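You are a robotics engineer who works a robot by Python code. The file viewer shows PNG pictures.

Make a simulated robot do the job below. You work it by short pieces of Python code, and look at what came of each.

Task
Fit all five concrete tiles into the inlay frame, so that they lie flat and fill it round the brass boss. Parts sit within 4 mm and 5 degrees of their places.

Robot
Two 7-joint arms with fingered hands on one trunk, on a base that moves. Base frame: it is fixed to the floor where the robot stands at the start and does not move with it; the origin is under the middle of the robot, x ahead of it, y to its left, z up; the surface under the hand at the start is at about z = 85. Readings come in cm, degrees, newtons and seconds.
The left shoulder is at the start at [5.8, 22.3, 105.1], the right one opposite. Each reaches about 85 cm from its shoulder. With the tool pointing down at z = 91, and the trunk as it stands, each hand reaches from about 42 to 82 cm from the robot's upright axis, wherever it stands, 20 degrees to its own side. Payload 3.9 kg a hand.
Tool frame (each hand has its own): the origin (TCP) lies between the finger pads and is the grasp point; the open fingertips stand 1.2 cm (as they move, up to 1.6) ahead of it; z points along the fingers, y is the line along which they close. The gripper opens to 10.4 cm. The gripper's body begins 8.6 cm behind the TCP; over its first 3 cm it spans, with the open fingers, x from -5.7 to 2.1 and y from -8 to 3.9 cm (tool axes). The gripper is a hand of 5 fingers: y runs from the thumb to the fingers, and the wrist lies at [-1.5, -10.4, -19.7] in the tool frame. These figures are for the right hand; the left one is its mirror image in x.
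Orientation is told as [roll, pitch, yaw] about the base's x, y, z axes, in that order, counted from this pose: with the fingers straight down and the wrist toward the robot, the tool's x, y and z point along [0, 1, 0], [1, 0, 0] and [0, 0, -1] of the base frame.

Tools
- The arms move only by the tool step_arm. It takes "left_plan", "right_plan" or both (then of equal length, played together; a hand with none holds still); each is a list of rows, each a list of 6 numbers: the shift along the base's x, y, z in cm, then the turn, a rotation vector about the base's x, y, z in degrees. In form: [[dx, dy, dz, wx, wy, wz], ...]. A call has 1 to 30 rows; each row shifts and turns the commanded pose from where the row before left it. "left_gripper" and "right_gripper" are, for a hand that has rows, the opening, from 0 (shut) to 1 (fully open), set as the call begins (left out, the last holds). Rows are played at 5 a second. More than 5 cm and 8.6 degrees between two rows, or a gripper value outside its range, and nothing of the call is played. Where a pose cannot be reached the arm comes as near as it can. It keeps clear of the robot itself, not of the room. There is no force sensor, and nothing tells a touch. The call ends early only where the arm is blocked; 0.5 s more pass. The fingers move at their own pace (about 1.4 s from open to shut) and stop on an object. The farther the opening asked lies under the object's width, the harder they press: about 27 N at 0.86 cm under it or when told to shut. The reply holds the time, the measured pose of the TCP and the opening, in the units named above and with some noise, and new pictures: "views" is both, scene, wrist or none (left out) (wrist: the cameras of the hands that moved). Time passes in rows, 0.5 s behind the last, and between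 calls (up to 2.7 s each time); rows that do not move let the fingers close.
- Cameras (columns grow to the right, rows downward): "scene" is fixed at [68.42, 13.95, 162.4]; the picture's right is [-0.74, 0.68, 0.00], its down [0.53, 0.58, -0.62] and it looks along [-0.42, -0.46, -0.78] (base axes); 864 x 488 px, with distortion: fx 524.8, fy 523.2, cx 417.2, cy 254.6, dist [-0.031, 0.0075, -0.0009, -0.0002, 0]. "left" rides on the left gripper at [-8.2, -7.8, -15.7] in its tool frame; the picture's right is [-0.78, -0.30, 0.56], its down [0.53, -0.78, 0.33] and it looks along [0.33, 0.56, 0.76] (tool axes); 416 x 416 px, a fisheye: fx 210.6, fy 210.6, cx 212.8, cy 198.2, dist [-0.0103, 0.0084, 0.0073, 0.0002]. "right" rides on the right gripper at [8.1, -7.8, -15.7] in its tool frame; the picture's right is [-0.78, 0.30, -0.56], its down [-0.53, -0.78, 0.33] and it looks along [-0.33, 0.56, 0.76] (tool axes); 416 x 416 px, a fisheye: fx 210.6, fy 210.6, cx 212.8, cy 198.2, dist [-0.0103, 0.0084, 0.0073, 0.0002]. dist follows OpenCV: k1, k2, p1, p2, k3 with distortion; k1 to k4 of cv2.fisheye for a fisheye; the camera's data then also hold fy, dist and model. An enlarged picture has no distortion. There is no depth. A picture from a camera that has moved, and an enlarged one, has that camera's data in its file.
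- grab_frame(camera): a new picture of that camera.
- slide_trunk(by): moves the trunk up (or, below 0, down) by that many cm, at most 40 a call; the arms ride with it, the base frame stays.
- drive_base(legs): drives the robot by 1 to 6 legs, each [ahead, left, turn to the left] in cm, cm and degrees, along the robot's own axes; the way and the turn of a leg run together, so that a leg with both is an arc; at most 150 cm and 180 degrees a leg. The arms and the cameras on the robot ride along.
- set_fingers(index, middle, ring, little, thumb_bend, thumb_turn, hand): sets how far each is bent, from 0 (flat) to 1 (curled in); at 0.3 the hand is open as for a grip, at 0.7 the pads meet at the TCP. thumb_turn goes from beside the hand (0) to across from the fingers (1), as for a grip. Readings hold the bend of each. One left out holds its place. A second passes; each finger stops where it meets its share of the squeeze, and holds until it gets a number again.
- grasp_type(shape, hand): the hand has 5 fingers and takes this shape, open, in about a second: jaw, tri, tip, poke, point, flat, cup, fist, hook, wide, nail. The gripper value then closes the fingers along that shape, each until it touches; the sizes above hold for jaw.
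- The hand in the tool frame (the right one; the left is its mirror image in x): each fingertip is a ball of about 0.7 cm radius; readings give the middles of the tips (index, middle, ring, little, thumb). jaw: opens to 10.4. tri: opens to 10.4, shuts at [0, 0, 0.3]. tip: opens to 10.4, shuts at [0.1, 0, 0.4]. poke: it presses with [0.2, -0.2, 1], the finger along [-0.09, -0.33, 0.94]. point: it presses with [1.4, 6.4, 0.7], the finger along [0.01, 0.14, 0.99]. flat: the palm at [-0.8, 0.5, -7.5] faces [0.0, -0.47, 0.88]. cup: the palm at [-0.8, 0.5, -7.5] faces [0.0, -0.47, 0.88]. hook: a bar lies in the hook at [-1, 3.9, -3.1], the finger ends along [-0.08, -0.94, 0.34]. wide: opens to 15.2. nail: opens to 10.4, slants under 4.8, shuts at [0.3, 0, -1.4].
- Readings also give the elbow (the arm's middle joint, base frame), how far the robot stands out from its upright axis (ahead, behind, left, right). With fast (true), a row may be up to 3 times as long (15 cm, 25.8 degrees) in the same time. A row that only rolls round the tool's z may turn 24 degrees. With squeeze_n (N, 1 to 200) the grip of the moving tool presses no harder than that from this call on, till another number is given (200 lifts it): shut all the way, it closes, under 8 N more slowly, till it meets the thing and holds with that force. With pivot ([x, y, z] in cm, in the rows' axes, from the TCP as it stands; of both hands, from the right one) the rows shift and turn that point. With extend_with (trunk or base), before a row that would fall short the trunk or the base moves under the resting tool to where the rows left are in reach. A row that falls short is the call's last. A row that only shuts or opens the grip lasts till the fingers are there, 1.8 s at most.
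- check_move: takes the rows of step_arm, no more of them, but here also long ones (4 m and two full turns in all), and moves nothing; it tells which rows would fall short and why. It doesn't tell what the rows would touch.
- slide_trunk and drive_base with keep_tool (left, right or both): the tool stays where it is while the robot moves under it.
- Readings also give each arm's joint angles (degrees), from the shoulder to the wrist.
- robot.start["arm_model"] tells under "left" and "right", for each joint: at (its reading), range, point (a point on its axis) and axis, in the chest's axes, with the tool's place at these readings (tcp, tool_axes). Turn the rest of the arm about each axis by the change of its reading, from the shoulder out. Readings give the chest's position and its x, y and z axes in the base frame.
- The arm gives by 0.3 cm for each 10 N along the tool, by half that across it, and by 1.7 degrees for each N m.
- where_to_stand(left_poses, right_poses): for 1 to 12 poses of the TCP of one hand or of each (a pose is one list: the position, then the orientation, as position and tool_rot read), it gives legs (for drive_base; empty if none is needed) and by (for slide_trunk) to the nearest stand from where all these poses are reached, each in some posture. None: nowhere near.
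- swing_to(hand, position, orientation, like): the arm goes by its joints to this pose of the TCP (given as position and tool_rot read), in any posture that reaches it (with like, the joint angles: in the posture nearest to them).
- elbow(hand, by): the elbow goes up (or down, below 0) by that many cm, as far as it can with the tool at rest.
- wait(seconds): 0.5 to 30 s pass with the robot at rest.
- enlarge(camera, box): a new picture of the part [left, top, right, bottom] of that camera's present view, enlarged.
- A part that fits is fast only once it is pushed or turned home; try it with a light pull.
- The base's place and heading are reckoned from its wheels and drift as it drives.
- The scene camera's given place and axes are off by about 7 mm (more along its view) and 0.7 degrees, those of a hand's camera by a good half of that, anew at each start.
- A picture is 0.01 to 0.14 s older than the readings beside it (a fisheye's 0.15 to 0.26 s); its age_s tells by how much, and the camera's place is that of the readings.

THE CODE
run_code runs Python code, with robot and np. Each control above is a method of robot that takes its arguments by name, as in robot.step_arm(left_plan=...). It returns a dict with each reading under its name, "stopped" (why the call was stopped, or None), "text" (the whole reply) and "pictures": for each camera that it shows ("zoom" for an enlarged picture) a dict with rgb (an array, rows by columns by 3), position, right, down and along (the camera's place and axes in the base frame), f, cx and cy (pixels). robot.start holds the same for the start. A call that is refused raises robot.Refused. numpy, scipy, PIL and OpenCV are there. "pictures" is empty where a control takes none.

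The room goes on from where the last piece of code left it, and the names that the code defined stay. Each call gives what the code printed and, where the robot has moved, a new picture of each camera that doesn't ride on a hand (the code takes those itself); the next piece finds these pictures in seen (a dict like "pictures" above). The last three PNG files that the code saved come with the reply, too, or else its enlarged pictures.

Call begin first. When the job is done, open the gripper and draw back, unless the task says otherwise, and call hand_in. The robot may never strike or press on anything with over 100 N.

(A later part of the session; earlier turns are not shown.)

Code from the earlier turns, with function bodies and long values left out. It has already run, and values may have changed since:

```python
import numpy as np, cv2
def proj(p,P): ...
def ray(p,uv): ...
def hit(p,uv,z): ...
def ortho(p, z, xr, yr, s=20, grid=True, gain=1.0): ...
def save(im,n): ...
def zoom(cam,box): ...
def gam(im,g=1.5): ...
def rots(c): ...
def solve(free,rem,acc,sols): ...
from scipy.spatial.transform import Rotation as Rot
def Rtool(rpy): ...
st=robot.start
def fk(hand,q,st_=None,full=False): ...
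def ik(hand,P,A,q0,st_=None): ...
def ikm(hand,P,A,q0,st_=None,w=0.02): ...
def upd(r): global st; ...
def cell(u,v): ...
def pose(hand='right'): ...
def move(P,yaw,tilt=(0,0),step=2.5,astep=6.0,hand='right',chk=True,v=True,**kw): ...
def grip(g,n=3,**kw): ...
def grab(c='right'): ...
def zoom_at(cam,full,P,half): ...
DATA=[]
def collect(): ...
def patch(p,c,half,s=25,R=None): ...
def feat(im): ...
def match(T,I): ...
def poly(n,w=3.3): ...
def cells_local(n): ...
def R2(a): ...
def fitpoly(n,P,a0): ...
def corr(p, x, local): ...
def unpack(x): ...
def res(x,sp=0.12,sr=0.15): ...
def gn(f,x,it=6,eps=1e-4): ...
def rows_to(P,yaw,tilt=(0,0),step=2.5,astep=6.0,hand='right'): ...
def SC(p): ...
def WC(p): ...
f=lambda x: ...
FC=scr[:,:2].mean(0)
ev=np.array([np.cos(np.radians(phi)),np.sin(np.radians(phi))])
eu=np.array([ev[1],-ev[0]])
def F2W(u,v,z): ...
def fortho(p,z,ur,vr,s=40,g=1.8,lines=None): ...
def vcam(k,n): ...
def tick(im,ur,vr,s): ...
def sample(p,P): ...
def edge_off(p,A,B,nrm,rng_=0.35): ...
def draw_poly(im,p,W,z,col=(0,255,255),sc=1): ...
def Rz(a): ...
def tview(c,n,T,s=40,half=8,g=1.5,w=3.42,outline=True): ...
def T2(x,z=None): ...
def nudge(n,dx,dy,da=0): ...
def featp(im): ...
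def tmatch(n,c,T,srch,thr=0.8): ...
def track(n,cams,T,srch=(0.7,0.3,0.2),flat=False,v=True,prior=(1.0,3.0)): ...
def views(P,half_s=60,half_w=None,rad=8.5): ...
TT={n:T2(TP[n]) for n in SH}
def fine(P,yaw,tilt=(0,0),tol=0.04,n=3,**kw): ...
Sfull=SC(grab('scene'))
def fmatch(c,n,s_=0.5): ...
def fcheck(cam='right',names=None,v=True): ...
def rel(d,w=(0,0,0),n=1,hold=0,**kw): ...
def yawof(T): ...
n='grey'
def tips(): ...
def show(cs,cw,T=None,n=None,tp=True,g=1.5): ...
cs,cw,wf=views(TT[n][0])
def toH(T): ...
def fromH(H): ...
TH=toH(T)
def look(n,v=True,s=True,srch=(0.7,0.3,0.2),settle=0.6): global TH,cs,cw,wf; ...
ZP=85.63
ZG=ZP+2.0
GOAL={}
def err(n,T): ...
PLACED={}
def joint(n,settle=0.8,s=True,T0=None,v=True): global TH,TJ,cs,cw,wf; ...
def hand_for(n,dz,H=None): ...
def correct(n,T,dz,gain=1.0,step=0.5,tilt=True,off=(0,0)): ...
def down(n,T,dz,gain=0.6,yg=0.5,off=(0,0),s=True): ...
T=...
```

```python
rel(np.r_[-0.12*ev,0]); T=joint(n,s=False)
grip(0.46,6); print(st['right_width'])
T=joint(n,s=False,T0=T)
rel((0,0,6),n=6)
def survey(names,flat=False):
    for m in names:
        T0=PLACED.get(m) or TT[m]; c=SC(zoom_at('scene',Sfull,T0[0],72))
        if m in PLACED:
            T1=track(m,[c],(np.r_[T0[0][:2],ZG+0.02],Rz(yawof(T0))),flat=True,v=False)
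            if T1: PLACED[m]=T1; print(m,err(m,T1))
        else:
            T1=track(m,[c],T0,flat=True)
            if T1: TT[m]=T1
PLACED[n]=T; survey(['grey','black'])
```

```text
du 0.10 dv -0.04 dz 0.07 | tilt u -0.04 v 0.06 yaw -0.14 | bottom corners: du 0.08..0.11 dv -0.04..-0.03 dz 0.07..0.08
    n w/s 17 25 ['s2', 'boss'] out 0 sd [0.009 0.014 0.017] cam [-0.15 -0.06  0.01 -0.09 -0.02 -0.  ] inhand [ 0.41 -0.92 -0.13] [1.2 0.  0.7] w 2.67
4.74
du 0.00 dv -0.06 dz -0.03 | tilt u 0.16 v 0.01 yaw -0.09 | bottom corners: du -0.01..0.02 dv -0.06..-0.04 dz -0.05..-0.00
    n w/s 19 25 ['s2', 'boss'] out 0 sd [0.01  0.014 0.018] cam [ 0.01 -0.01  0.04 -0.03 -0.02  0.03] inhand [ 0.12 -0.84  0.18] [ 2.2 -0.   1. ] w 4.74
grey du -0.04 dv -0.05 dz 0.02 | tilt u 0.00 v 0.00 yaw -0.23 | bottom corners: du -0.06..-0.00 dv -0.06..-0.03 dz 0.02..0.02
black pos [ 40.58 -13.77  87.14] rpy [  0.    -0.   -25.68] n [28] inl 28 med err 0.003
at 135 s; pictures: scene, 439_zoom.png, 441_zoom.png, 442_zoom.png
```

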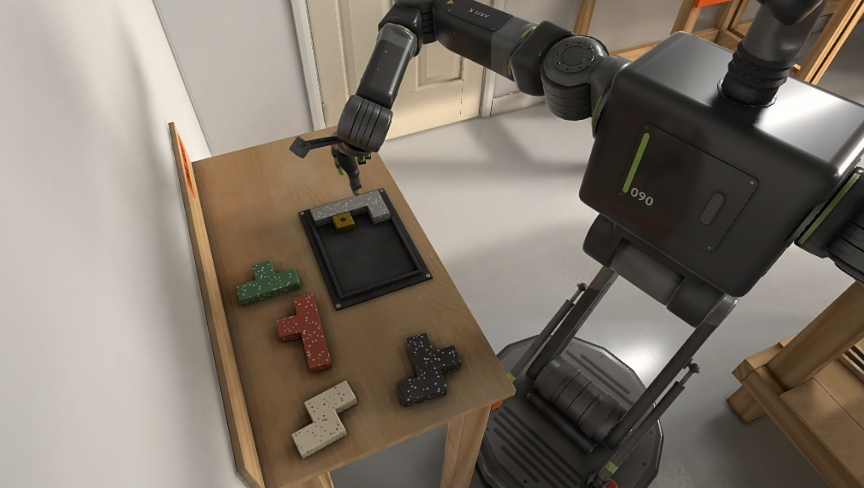

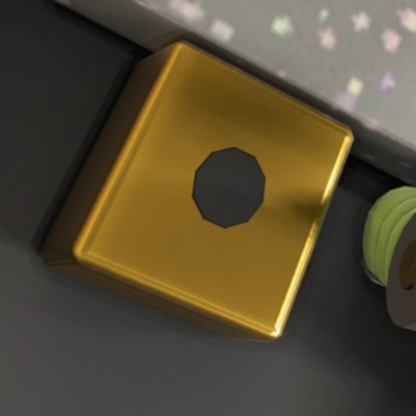

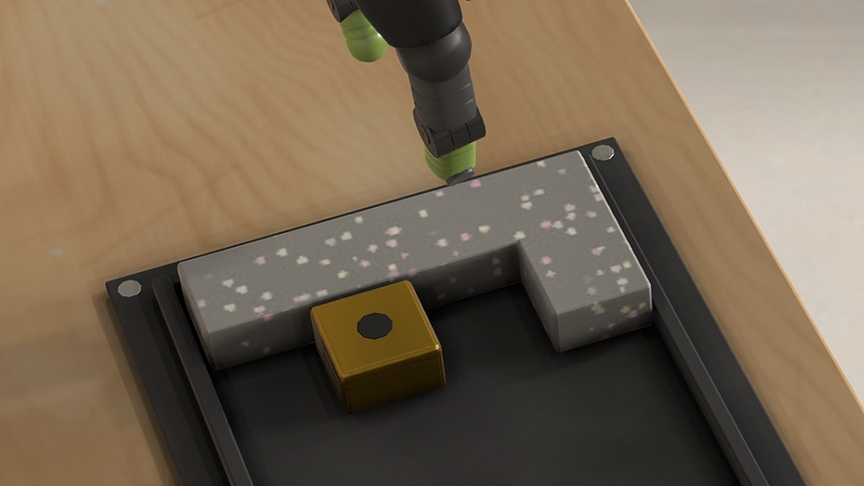

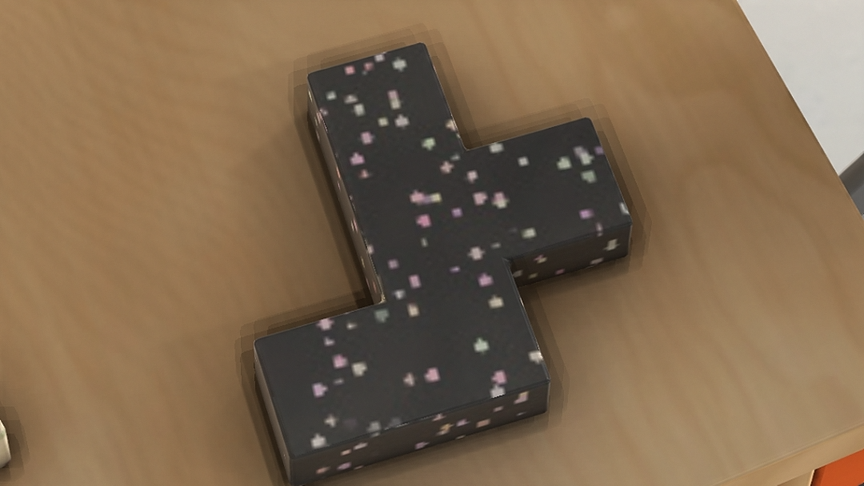

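```python
GR={'black':((-1.8,-0.85),0,0.87)}
def gp(n):
    l,a,g=GR[n]; return TT[n][0]+TT[n][1]@[l[0],l[1],0],yawof(TT[n])+a
def hover(n,z=90.3):
    GP,gy=gp(n); move(np.r_[GP[:2],96],gy,right_gripper=GR[n][2]); move(np.r_[GP[:2],z],gy); upd(robot.wait(seconds=0.8))
    cs,cw,wf=views(TT[n][0]); T=track(n,[cs],TT[n],flat=True); track(n,[cw],TT[n]); show(cs,cw,TT[n],n); return T
n='black'; rel((0,0,3),n=2); T=hover(n); print(tips().round(2))
```

```text
at [38.77, -13.9, 95.97] [0.0, -0.2, -25.5] w 9.19 q [99.5, 36.8, -106.7, 132.3, 54.9, -96.7, 122.4]
at [38.28, -14.02, 90.25] [0.0, 0.1, -25.6] w 9.19 q [92.5, 35.5, -112.1, 130.0, 45.8, -94.1, 125.6]
black pos [ 40.58 -13.77  87.14] rpy [  0.   -0.  -25.7] n [25] inl 25 med err 0.003
black pos [ 40.69 -13.62  87.15] rpy [ 7.000e-02 -2.000e-02 -2.569e+01] n [28] inl 28 med err 0.004
[[ 43.28 -15.46  89.84]
 [ 42.57 -17.06  89.84]
 [ 36.63 -16.02  95.84]
 [ 35.89 -16.93  96.42]
 [ 33.44 -11.75  89.96]]
at 144 s; pictures: scene, a.png, b.png
```

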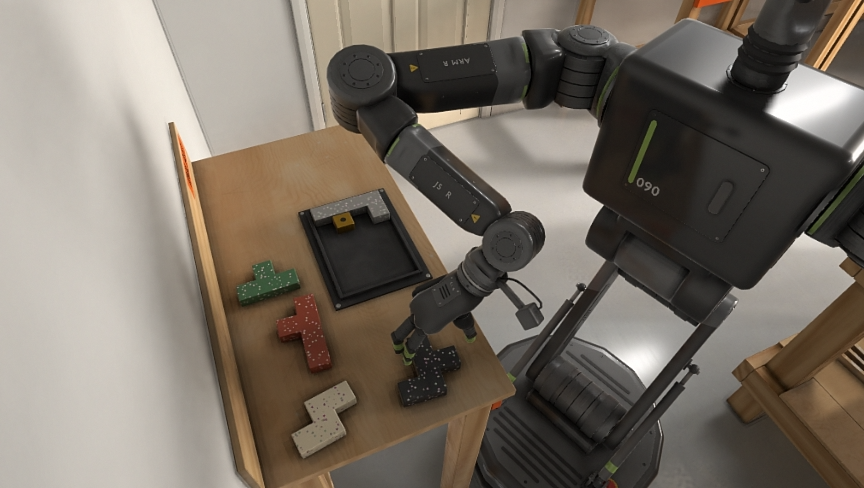

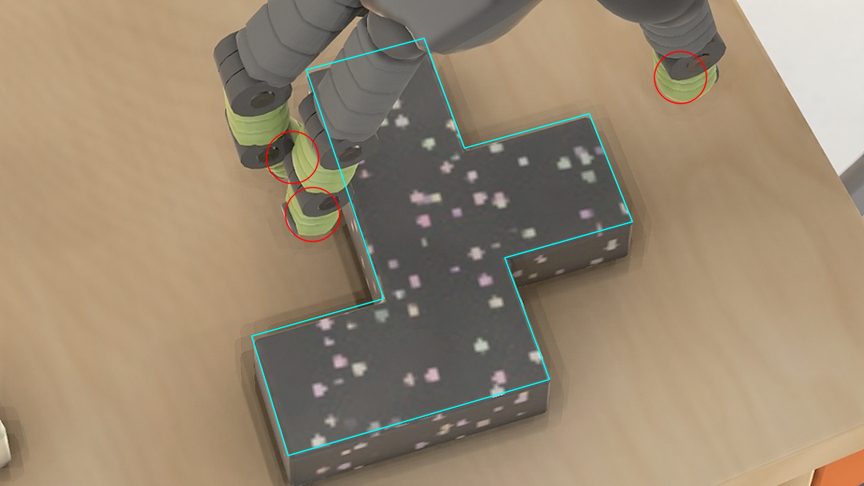

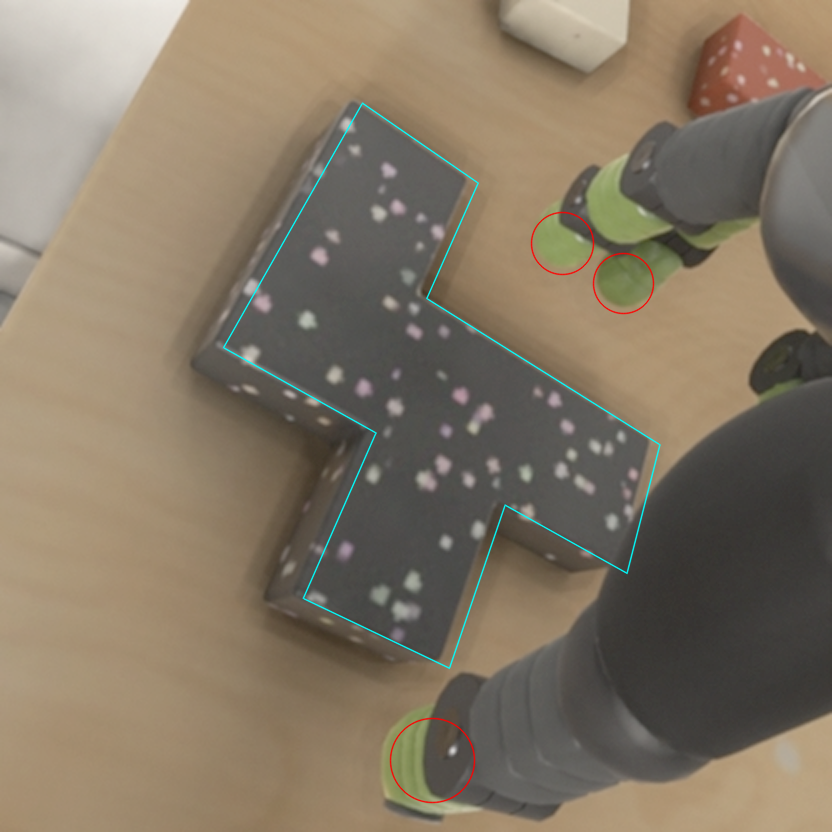

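```python
def camA(c): 
    A=np.stack([c['right'],c['down'],c['along']],1); U,_,Vt=np.linalg.svd(A); return U@Vt
mp=[];mr=[]
for d in DATA:
    c=WC(d['full']); p=np.array(d['st']['right_position']); R=Rtool(d['st']['right_tool_rot']); mp.append(R.T@(c['position']-p)); mr.append(R.T@camA(c))
MP=np.mean(mp,0); MR=Rot.from_matrix(mr).mean().as_matrix(); print(MP,np.std(mp,0))
def campose(c): R=camA(c)@MR.T; return c['position']-R@MP,R
def toH(T,c=None):
    p,R=campose(c or cw); return R.T@(T[0]-p),R.T@T[1]
def approach(n,dz,settle=0.6):
    # move so that the TCP is dz over the grip point, from the wrist camera's own view
    global cs,cw,wf
    upd(robot.wait(seconds=settle)); cs,cw,wf=views(TT[n][0]); T=track(n,[cw],TT[n],v=False)
    if T is None: raise RuntimeError('tile not where expected')
    p,R=campose(cw); l,a,g=GR[n]; G_=T[0]+T[1]@[l[0],l[1],0]; d=G_+[0,0,dz]-p
    rv=Rot.from_matrix(Rtool([0,0,yawof(T)+a])@R.T).as_rotvec(degrees=True)
    print('offset',(G_-p).round(2),rv.round(2))
    rv[np.abs(rv)<0.3]=0; k=int(max(1,np.ceil(abs(d[2])/0.6)))
    upd(robot.step_arm(right_plan=[[float(x) for x in r] for r in [[d[0],d[1],0,*rv]]+[[0,0,d[2]/k,0,0,0]]*k]))
def take(n,dz=-0.15,sq=20):
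    global TH,cs,cw,wf
    approach(n,1.6); approach(n,dz)
    upd(robot.wait(seconds=0.5)); cs,cw,wf=views(TT[n][0]); T=track(n,[cw],TT[n],v=False); TH=toH(T); print('before closing',TH[0].round(2))
    r=grip(0.0,6,squeeze_n=sq); print(r['right_width'],r['right_fingertips'])
    look(n,s=False); rel((0,0,2),n=4); return look(n)
Tw,Ts=take(n)
```

```text
[  8.02608849  -7.27656424 -15.44267002] [0.09539784 0.0874102  0.0742818 ]
offset [ 0.36  0.3  -3.27] [-0.1  -0.05 -0.01]
offset [-0.15 -0.08 -1.46] [-0.01 -0.12 -0.02]
before closing [ 0.84  1.93 -0.28]
6.23 [[0.84, 4.14, 0.41], [-0.94, 4.09, 0.37], [-2.51, -0.59, -6.37], [-3.68, -0.65, -6.84], [-0.02, -3.84, 0.28]]
black pos [ 40.69 -13.71  87.23] rpy [ -0.13   0.11 -25.74] n [25] inl 25 med err 0.005
  in hand [ 0.83  1.92 -0.29] [-0.03 -0.16 -0.17]
black pos [ 40.6  -13.74  87.19] rpy [ -0.06  -0.04 -25.73] n [22] inl 22 med err 0.003
black pos [ 40.63 -13.88  89.07] rpy [ -1.32   0.17 -25.94] n [25] inl 25 med err 0.006
  in hand [ 0.85  1.92 -0.25] [-1.22 -0.07 -0.33]
black pos [ 40.62 -13.86  89.08] rpy [ -1.32   0.14 -25.97] n [22] inl 22 med err 0.004
at 153 s; pictures: scene, a.png, b.png
```

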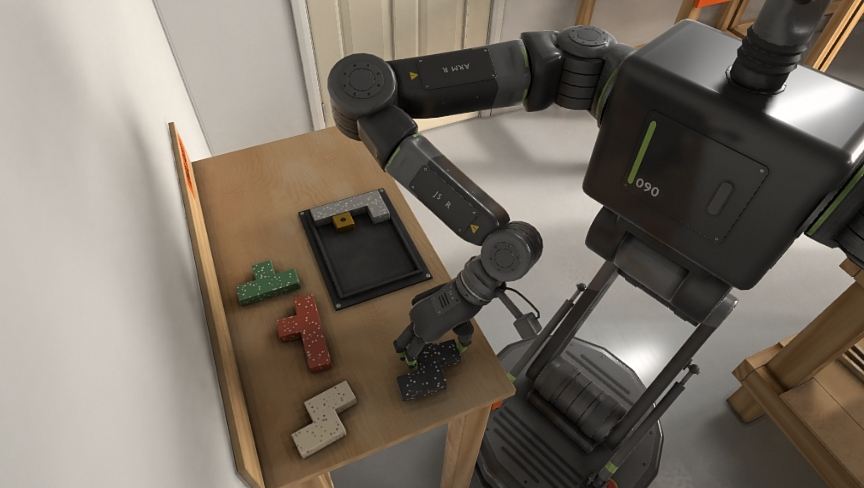

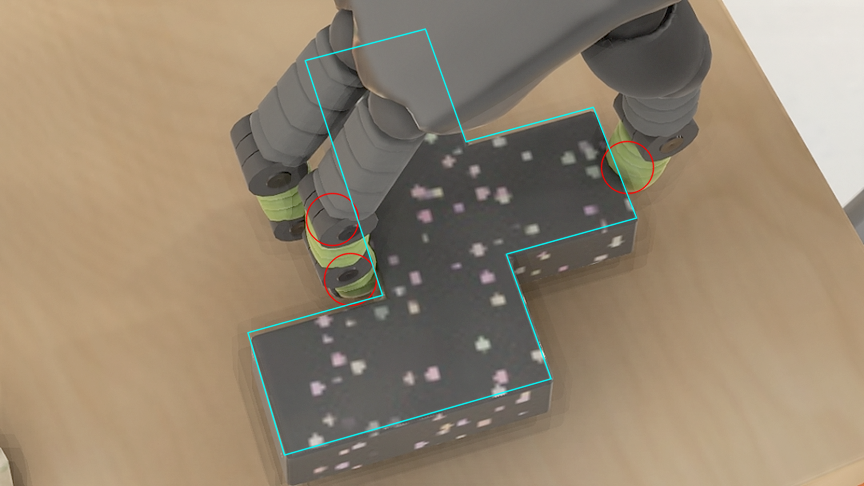

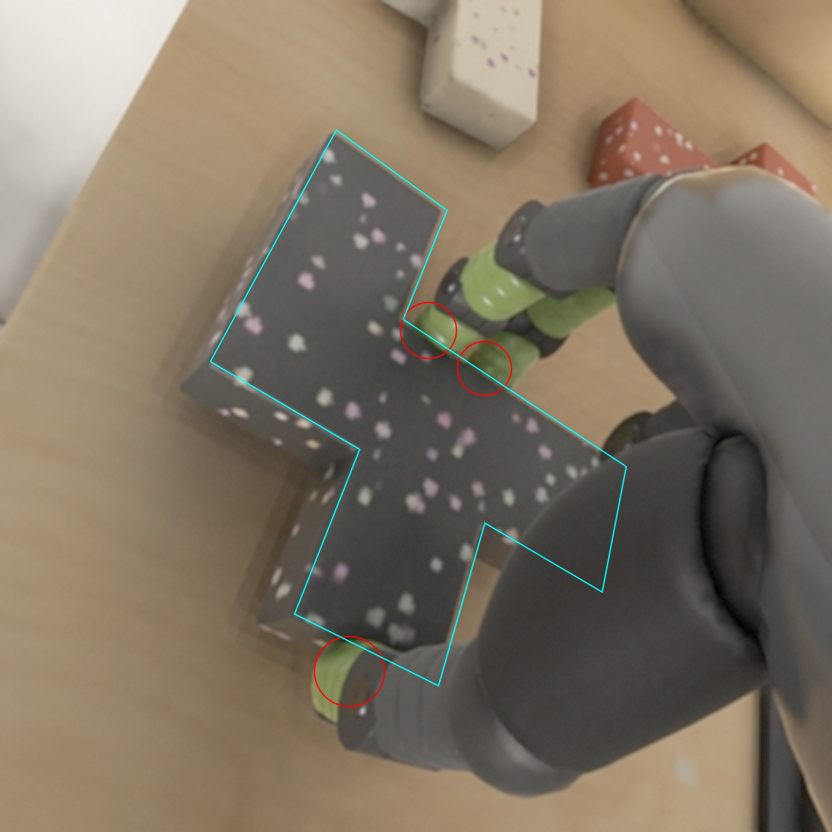

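```python
rel((0,0,4.5),n=4)
p,e=hand_for(n,5.5); print(p,e)
move(p,e[2],e[:2],step=1.5,astep=4.5)
T=joint(n,s=False)
correct(n,T,2.9); T=joint(n,s=False)
T=down(n,T,2.4,gain=0.9,yg=0.7)
```

```text
[ 28.37296578 -44.87043428  92.85987148] [1.21691979e+00 6.13498017e-02 7.04510068e+01]
at [28.41, -44.75, 92.96] [1.4, -0.3, 70.2] w 6.21 q [109.7, 103.4, -113.7, 104.8, 120.8, -73.6, -74.5]
du -0.16 dv -0.00 dz 5.56 | tilt u 2.24 v 0.28 yaw 0.22 | bottom corners: du -0.19..-0.15 dv 0.06..0.10 dz 5.37..5.80
    n w/s 26 13 ['s0', 's2', 's3'] out 0 sd [0.008 0.009 0.013] cam [-0.02  0.05  0.04  0.07 -0.05 -0.04] inhand [ 0.83  1.93 -0.16] [-3.5  0.1  0.1] w 6.21
du 0.03 dv 0.10 dz 2.80 | tilt u 0.15 v -0.12 yaw -0.68 | bottom corners: du -0.02..0.10 dv 0.04..0.17 dz 2.77..2.82
    n w/s 26 14 ['s0', 's2', 's3'] out 0 sd [0.007 0.008 0.012] cam [ 0.08 -0.   -0.08  0.05 -0.05 -0.08] inhand [ 0.85  1.93 -0.15] [-3.4  0.1 -0.6] w 6.21
du 0.01 dv 0.02 dz 2.41 | tilt u 0.29 v -0.10 yaw 0.07 | bottom corners: du 0.01..0.02 dv 0.02..0.03 dz 2.38..2.44
    n w/s 26 13 ['s0', 's2', 's3'] out 0 sd [0.007 0.008 0.011] cam [-0.02  0.05  0.07 -0.02 -0.06  0.02] inhand [ 0.85  1.93 -0.15] [-3.5  0.1 -0.3] w 6.21
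at 164 s; pictures: scene, a.png, b.png
```

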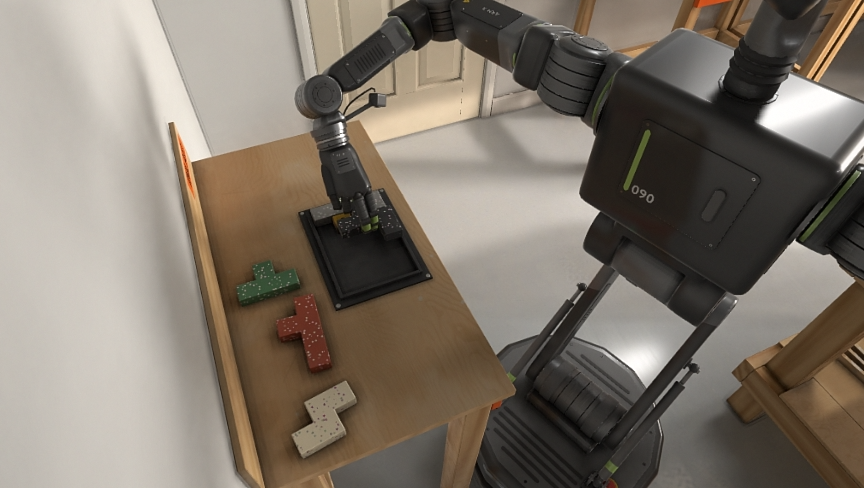

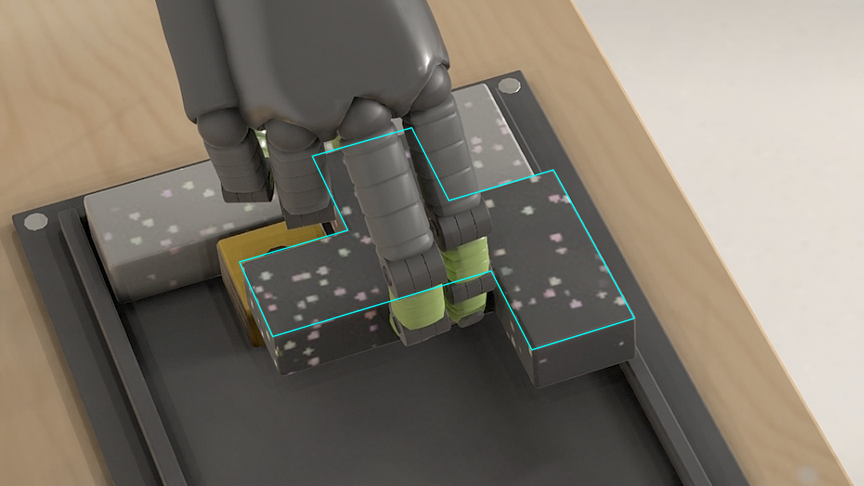

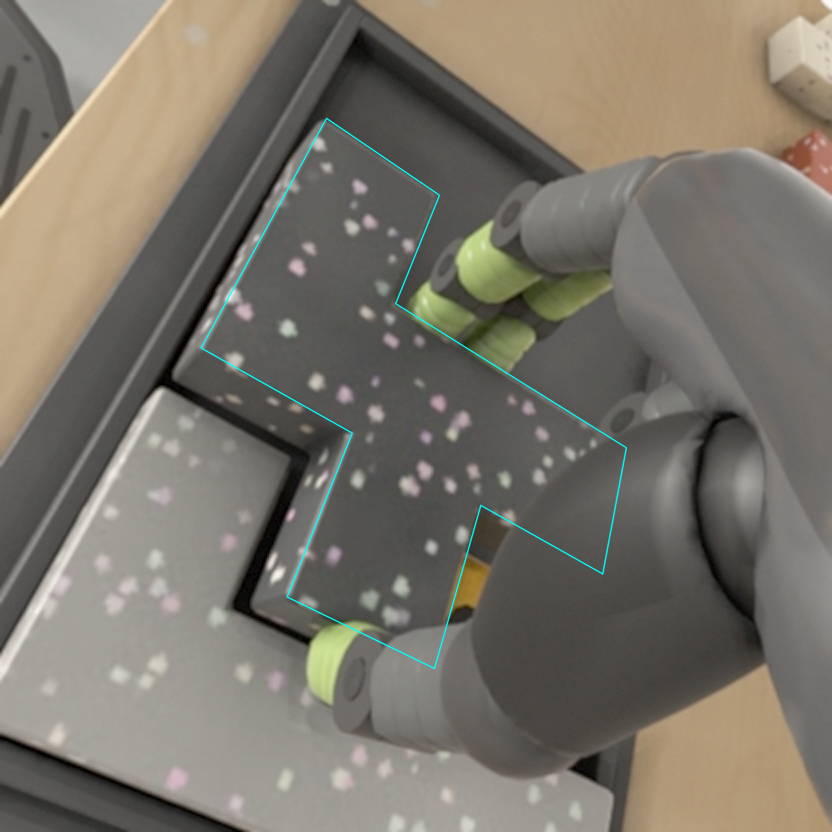

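```python
T=down(n,T,1.7,gain=0.6,yg=0.0,off=(-0.04,0.0),s=False)
if T[0][2]-ZG<1.87: T=down(n,T,1.25,gain=0.6,yg=0.4,off=(-0.04,0.02))
```

```text
du -0.07 dv -0.08 dz 1.70 | tilt u 0.39 v -0.24 yaw 1.08 | bottom corners: du -0.17..0.03 dv -0.17..0.03 dz 1.64..1.75
    n w/s 26 13 ['s0', 's2', 's3'] out 0 sd [0.007 0.008 0.011] cam [-0.1   0.06 -0.02 -0.01 -0.04 -0.06] inhand [ 0.81  1.92 -0.15] [-3.7  0.2  0.7] w 6.21
du 0.04 dv 0.04 dz 1.27 | tilt u 0.00 v -0.21 yaw -0.14 | bottom corners: du 0.03..0.06 dv 0.03..0.06 dz 1.25..1.29
    n w/s 26 14 ['s0', 's2', 's3'] out 0 sd [0.006 0.007 0.011] cam [-0.01  0.02  0.05 -0.01 -0.08 -0.05] inhand [ 0.83  1.92 -0.15] [-3.6  0.3 -0.1] w 6.15
at 168 s; pictures: scene, a.png, b.png
```

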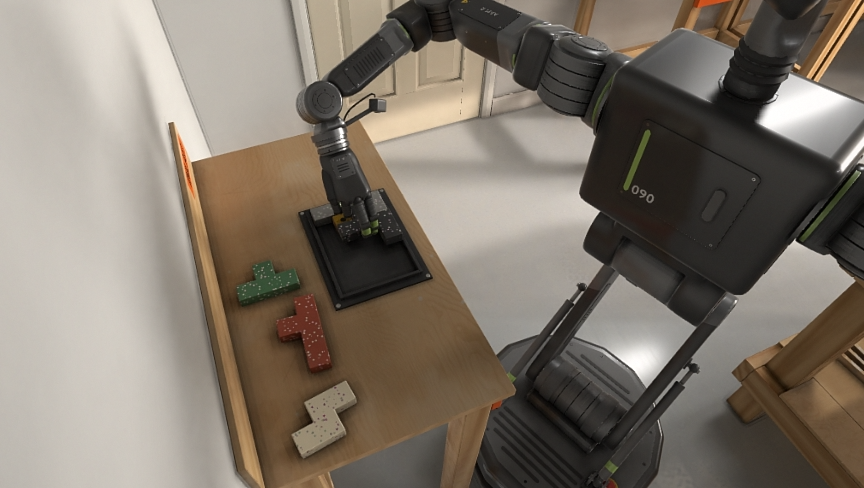

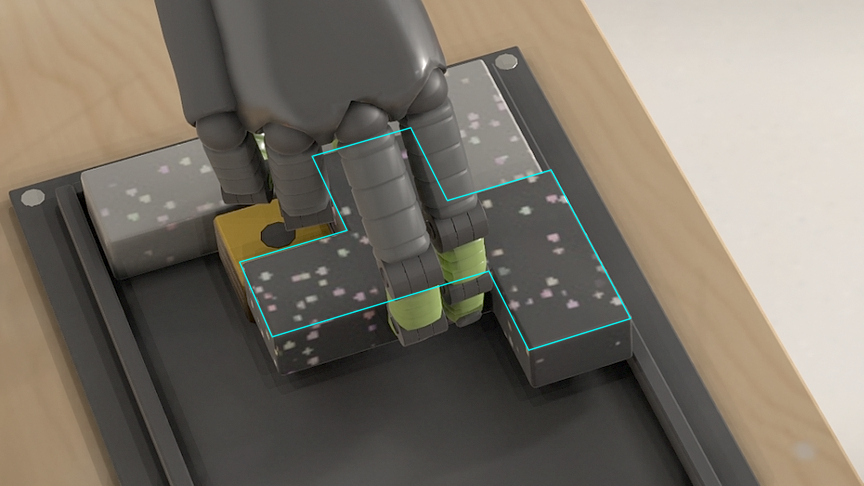

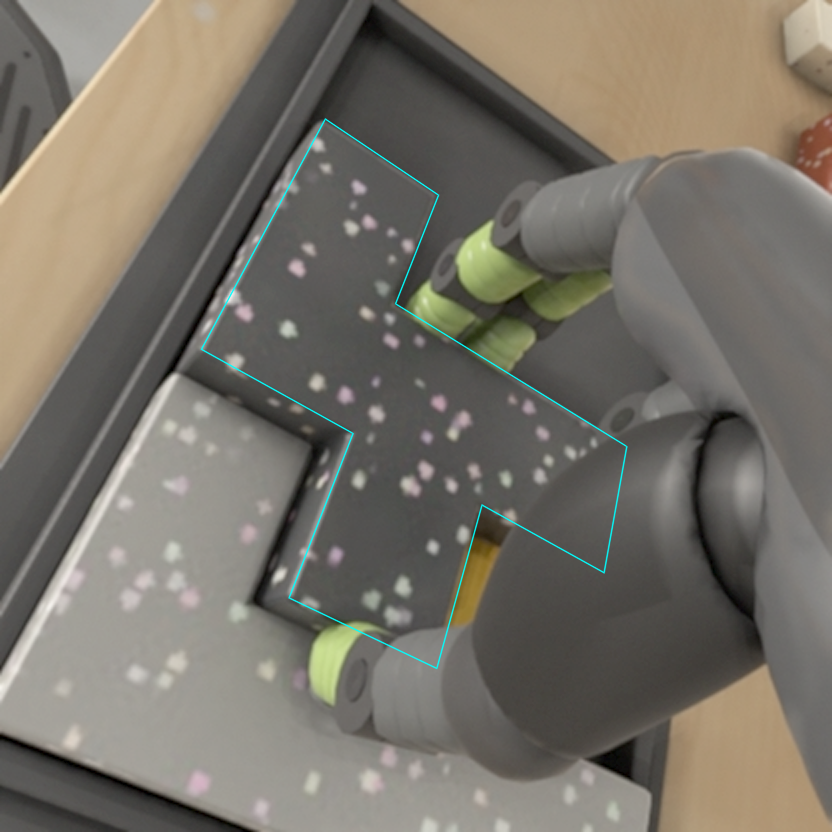

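```python
rel((0,0,-0.12)); T=joint(n,s=False)
grip(0.8,6); print(st['right_width'])
rel((0,0,1.0),n=2)
T=joint(n,T0=(GOAL[n][:3],Rz(GOAL[n][3])))
```

```text
du 0.02 dv 0.02 dz 1.22 | tilt u 0.02 v -0.43 yaw 0.02 | bottom corners: du 0.04..0.04 dv 0.02..0.02 dz 1.18..1.26
    n w/s 26 13 ['s0', 's2', 's3'] out 0 sd [0.006 0.007 0.011] cam [-0.03  0.19  0.    0.01 -0.08  0.02] inhand [ 0.82  1.89 -0.16] [-3.6  0.3  0.1] w 6.12
8.26
du -0.14 dv 0.14 dz 0.02 | tilt u -0.02 v -0.03 yaw -0.87 | bottom corners: du -0.20..-0.04 dv 0.05..0.22 dz 0.02..0.02
    n w/s 27 14 ['s0', 's2', 's3'] out 0 sd [0.006 0.007 0.01 ] cam [-0.08  0.09 -0.02  0.02  0.02 -0.09] inhand [0.52 2.06 1.89] [-3.8  0.2 -0.8] w 8.35
at 173 s; pictures: scene, a.png, b.png
```

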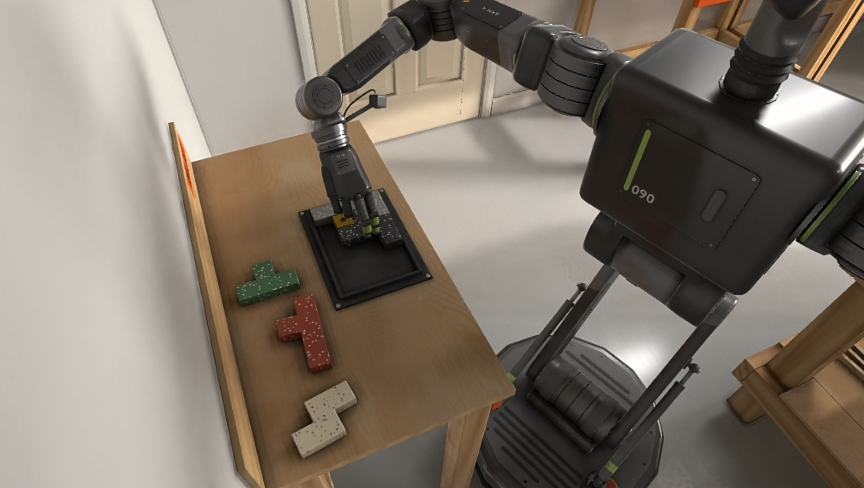

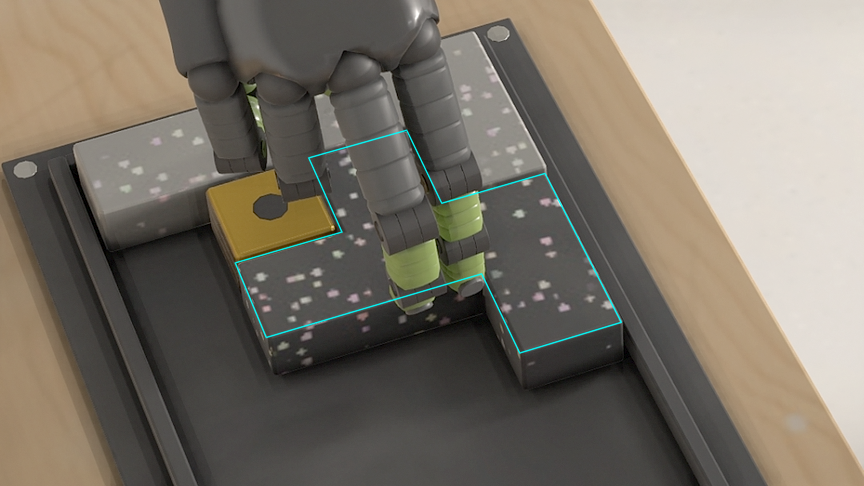

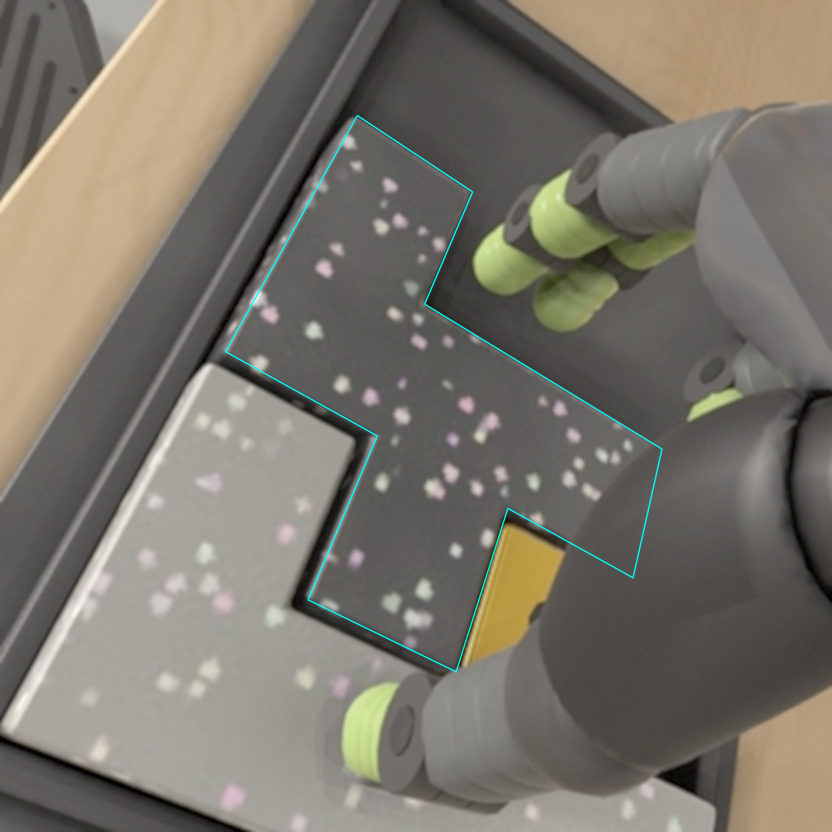

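```python
PLACED['black']=T
rel((0,0,6),n=4)
r=upd(robot.grasp_type(shape='poke',hand='right')); print(r['right_fingertips'],r['right_bend'])
def uvz(P): return np.array([(P[:2]-FC)@eu,(P[:2]-FC)@ev,P[2]-ZP])
# inner corner of cell (2,1): faces at u=1.8-1.71+... 
L=poly('black',3.42); Wb=np.c_[L,0*L[:,0]]@T[1].T+T[0]; print(np.array([uvz(w) for w in Wb]).round(2))
tipL=np.array(st['right_fingertips'][0])
def tip_to(u,v,h,yaw,**kw):
    P=F2W(u,v,ZP+h)-Rtool([0,0,yaw])@tipL; move(P,yaw,**kw)
tip_to(-1.3,-2.3,4.0,70.1); upd(robot.wait(seconds=0.6))
cs,cw,wf=views(T[0]); show(cs,cw); print([uvz(t).round(2) for t in tips()])
```

```text
[[0.07, 1.46, 0.62], [-0.87, -0.32, -4.55], [-2.52, -0.68, -5.08], [-3.81, -0.87, -5.54], [3.69, 3.88, -3.02]] [0.59, 0.91, 0.92, 0.92, 0.0, 0.07]
[[ 3.3  -7.    2.02]
 [ 3.36 -3.4   2.02]
 [ 6.96 -3.46  2.02]
 [ 7.01 -0.04  2.02]
 [ 3.41  0.02  2.02]
 [ 3.47  3.62  2.02]
 [ 0.05  3.67  2.02]
 [-0.06 -3.53  2.02]
 [-3.66 -3.47  2.02]
 [-3.72 -6.89  2.02]]
at [29.12, -41.33, 90.29] [0.0, -0.1, 70.1] w 0.0 q [105.9, 101.7, -116.6, 110.2, 118.5, -63.4, -72.2]
[array([ 0.99, -2.54,  4.65]), array([ 0.48, -1.28,  9.39]), array([ 0.75,  0.38, 10.17]), array([ 0.96,  1.5 , 10.9 ]), array([-0.45, -3.7 ,  8.48])]
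at 179 s; pictures: scene, a.png, b.png
```

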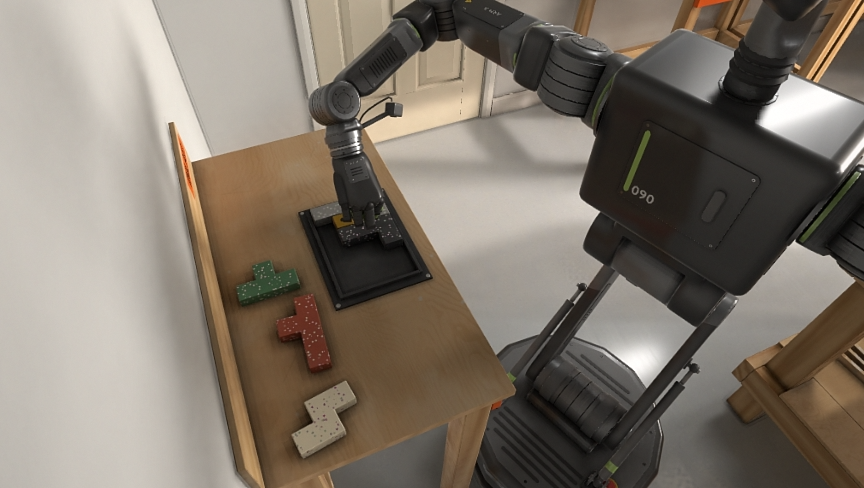

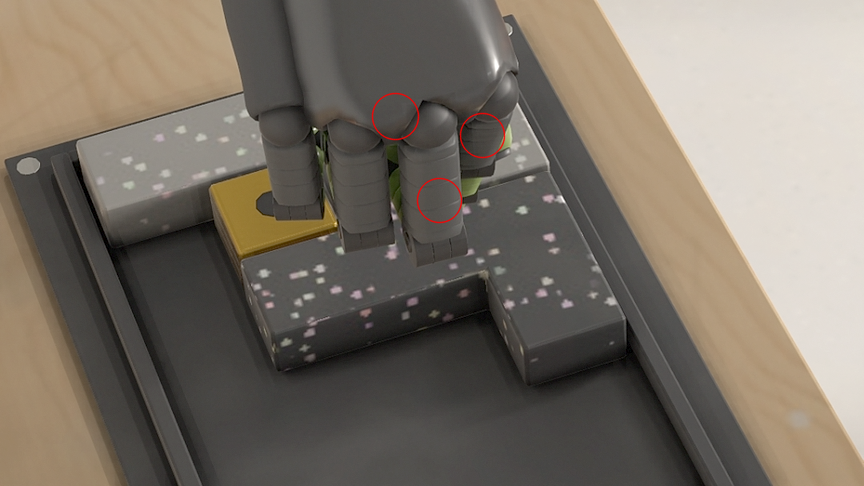

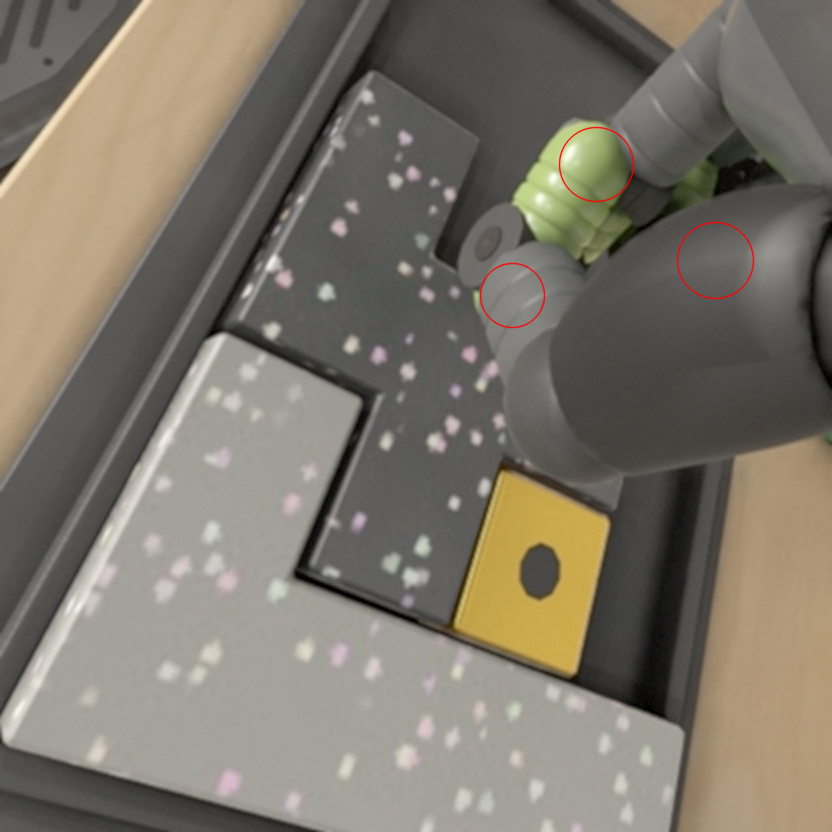

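```python
print(st['right_fingertips'])
tipL=np.array(st['right_fingertips'][0])
def tip_rel(u,v,h,step=0.5):
    # from the camera-derived hand pose
    p,R=campose(WC(grab('right'))); t=p+R@tipL; d=F2W(u,v,ZP+h)-t
    rel(d,n=int(max(1,np.ceil(np.linalg.norm(d)/step))),hold=1)
tip_rel(-1.35,-2.2,3.6,1.0); tip_rel(-1.35,-2.2,1.3); upd(robot.wait(seconds=0.6))
cs,cw,wf=views(T[0]); show(cs,cw); print([uvz(t).round(2) for t in tips()]); survey(['black'])
```

```text
[[0.38, -0.87, 0.03], [-0.89, -0.35, -4.71], [-2.55, -0.62, -5.49], [-3.68, -0.83, -6.22], [1.53, 0.58, -3.8]]
[array([-1.5 , -2.13,  1.22]), array([-2.01, -0.86,  5.96]), array([-1.74,  0.8 ,  6.74]), array([-1.53,  1.93,  7.47]), array([-2.94, -3.28,  5.05])]
black du -0.14 dv 0.14 dz 0.02 | tilt u -0.00 v 0.00 yaw -0.90 | bottom corners: du -0.21..-0.04 dv 0.06..0.22 dz 0.02..0.02
at 182 s; pictures: scene, a.png, b.png
```

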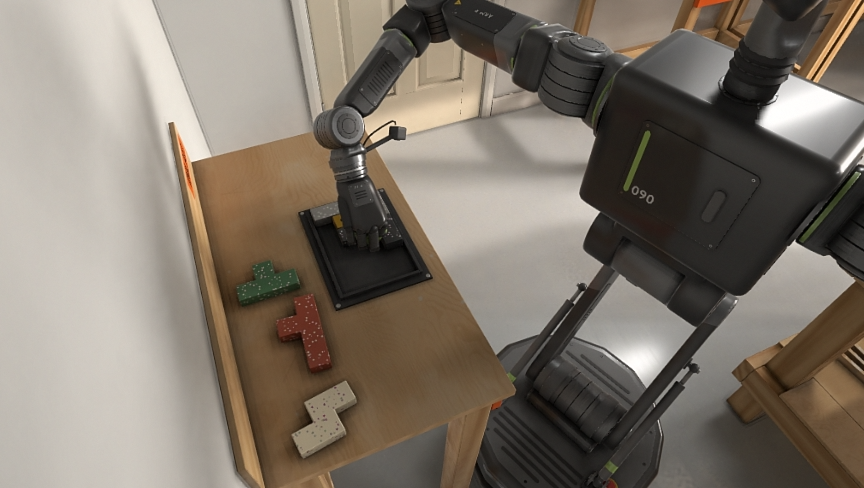

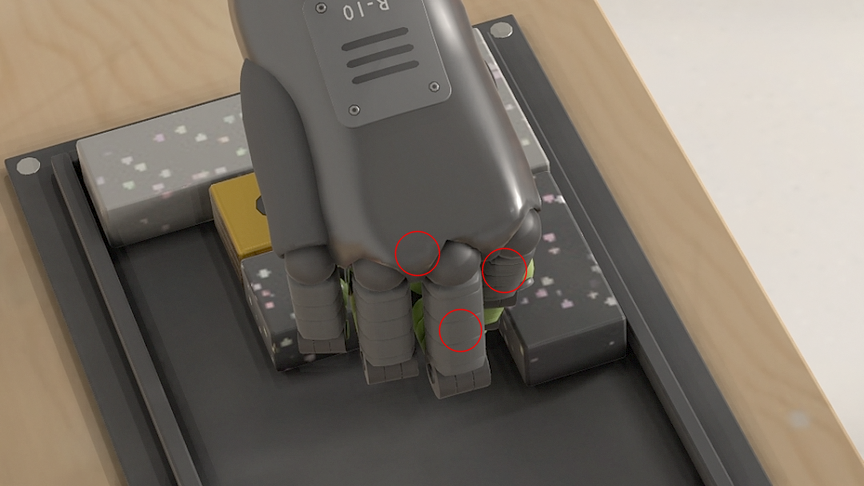

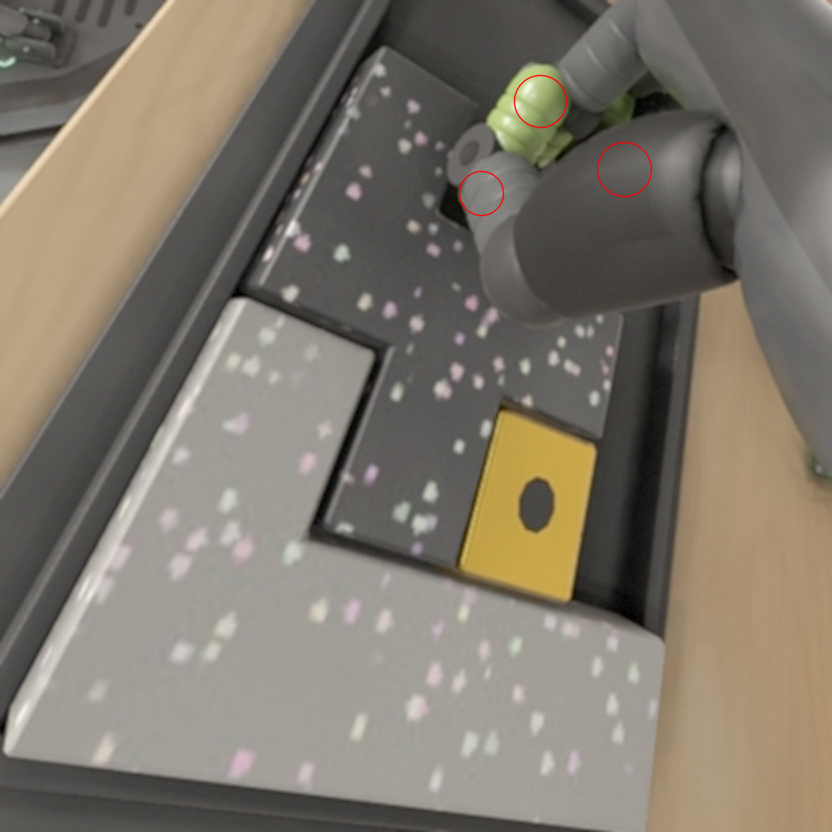

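```python
def state(m):
    T1=PLACED[m]; d=T1[0][:2]-GOAL[m][:2]; return d@eu,d@ev
tip_rel(-0.85,-2.75,1.25,0.3); survey(['black'])
for i in range(7):
    du,dv=state('black'); su=0.12 if du<0.03 else 0; sv=-0.12 if dv>-0.02 else 0
    if su==0 and sv==0: break
    rel(np.r_[su*eu+sv*ev,0],hold=1); print(uvz(tips()[0]).round(2),end=' '); survey(['black'])
rel(np.r_[-0.5*eu+0.5*ev,0],n=2); rel((0,0,7),n=5); survey(['black','grey'])
```

```text
black du -0.12 dv 0.13 dz 0.02 | tilt u 0.00 v 0.00 yaw -0.90 | bottom corners: du -0.20..-0.03 dv 0.05..0.22 dz 0.02..0.02
[-1.05 -2.84  1.44] black du -0.12 dv 0.13 dz 0.02 | tilt u 0.00 v 0.00 yaw -0.90 | bottom corners: du -0.19..-0.02 dv 0.05..0.22 dz 0.02..0.02
[-1.   -2.87  1.19] black du -0.15 dv 0.05 dz 0.02 | tilt u 0.00 v 0.00 yaw -0.34 | bottom corners: du -0.18..-0.11 dv 0.02..0.08 dz 0.02..0.02
[-1.32 -3.01  1.11] black du -0.15 dv -0.00 dz 0.02 | tilt u 0.00 v 0.00 yaw 0.18 | bottom corners: du -0.17..-0.13 dv -0.02..0.01 dz 0.02..0.02
[-1.45 -3.03  0.99] black du -0.15 dv -0.01 dz 0.02 | tilt u -0.00 v 0.00 yaw 0.16 | bottom corners: du -0.17..-0.14 dv -0.02..0.01 dz 0.02..0.02
[-1.2  -3.01  0.9 ] black du -0.08 dv -0.05 dz 0.02 | tilt u -0.00 v 0.00 yaw -0.33 | bottom corners: du -0.11..-0.05 dv -0.08..-0.02 dz 0.02..0.02
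[-1.33 -3.02  0.88] black du -0.09 dv -0.05 dz 0.02 | tilt u -0.00 v 0.00 yaw -0.33 | bottom corners: du -0.11..-0.05 dv -0.08..-0.02 dz 0.02..0.02
[-1.12 -3.07  0.95] black du -0.09 dv -0.05 dz 0.02 | tilt u -0.00 v 0.00 yaw -0.32 | bottom corners: du -0.11..-0.05 dv -0.08..-0.02 dz 0.02..0.02
black du -0.09 dv -0.05 dz 0.02 | tilt u 0.00 v 0.00 yaw -0.28 | bottom corners: du -0.11..-0.06 dv -0.08..-0.02 dz 0.02..0.02
grey du -0.03 dv -0.05 dz 0.02 | tilt u 0.00 v -0.00 yaw -0.24 | bottom corners: du -0.06..0.00 dv -0.06..-0.03 dz 0.02..0.02
at 191 s; pictures: scene, 597_zoom.png, 600_zoom.png, 601_zoom.png
```

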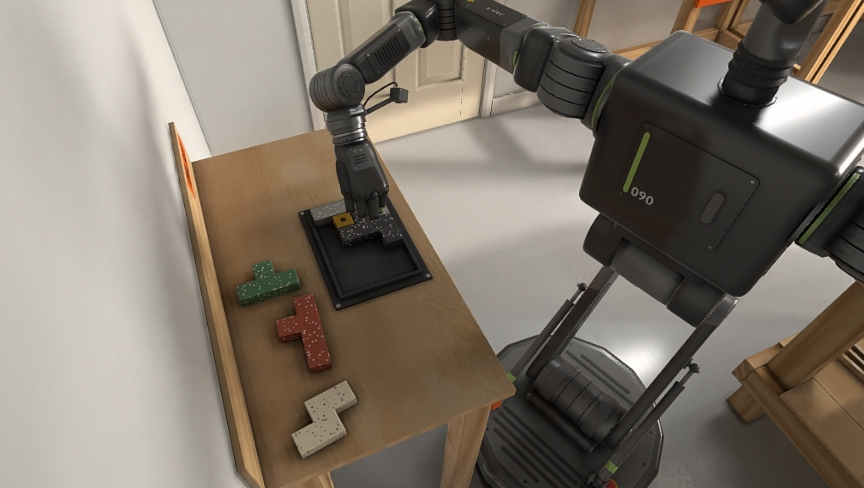

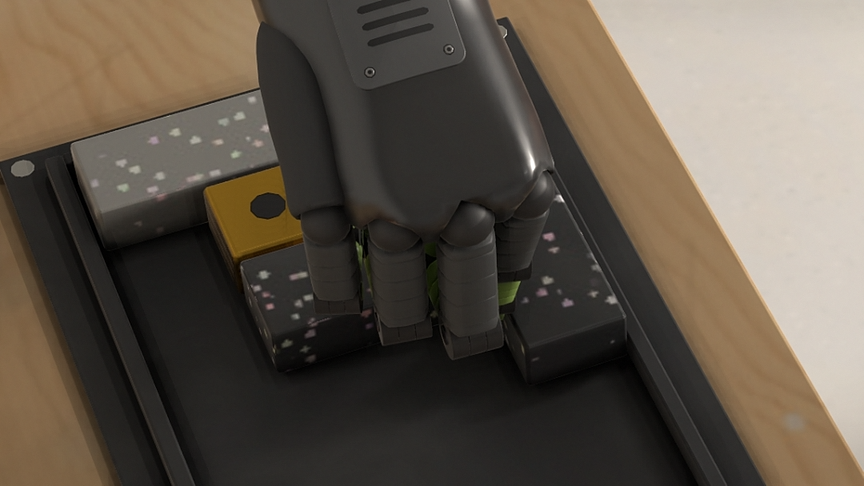

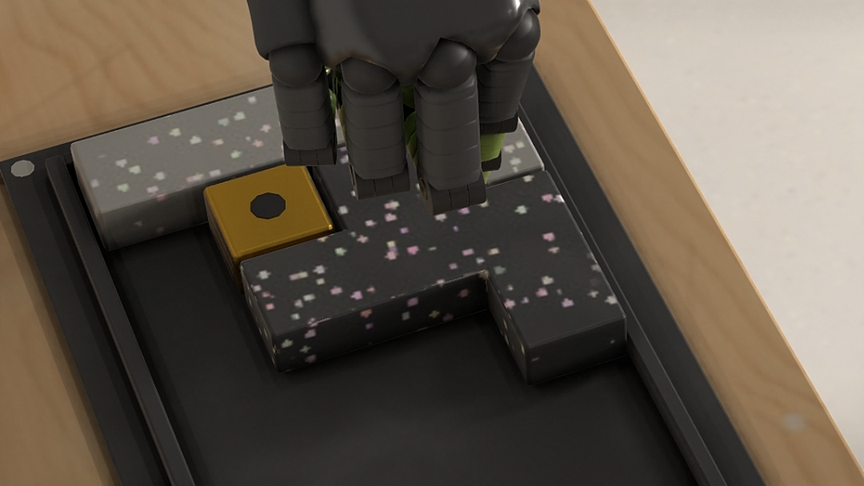

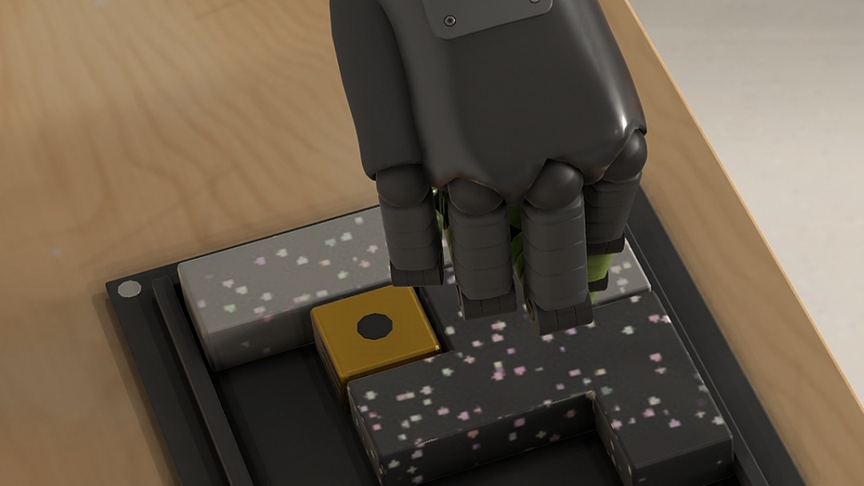

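```python
rel((0,0,2),n=1)
r=upd(robot.grasp_type(shape='tri',hand='right')); upd(robot.wait(seconds=1.5))
GR['red']=((1.08,-1.3),0,0.87)
n='red'; survey(['red']); T=hover(n); print(st['right_fingertips'])
```

```text
red pos [ 50.53 -32.55  87.14] rpy [ -0.   -0.  -23.6] n [30] inl 30 med err 0.002
at [51.07, -34.21, 95.75] [0.1, 0.5, -23.7] w 8.86 q [103.2, 63.4, -109.0, 108.6, 55.7, -68.8, 78.0]
at [50.8, -34.14, 90.53] [-0.1, -0.1, -23.7] w 8.86 q [96.9, 62.1, -111.6, 107.3, 48.4, -63.9, 83.6]
red pos [ 50.53 -32.55  87.14] rpy [ -0.    0.  -23.6] n [30] inl 30 med err 0.003
red pos [ 50.53 -32.54  87.13] rpy [ -0.     0.1  -23.56] n [27] inl 27 med err 0.004
[[0.81, 5.2, 0.46], [-0.85, 5.23, 0.48], [-2.55, -0.62, -5.49], [-3.55, -0.86, -6.25], [-0.06, -5.33, 0.27]]
at 200 s; pictures: scene, a.png, b.png
```

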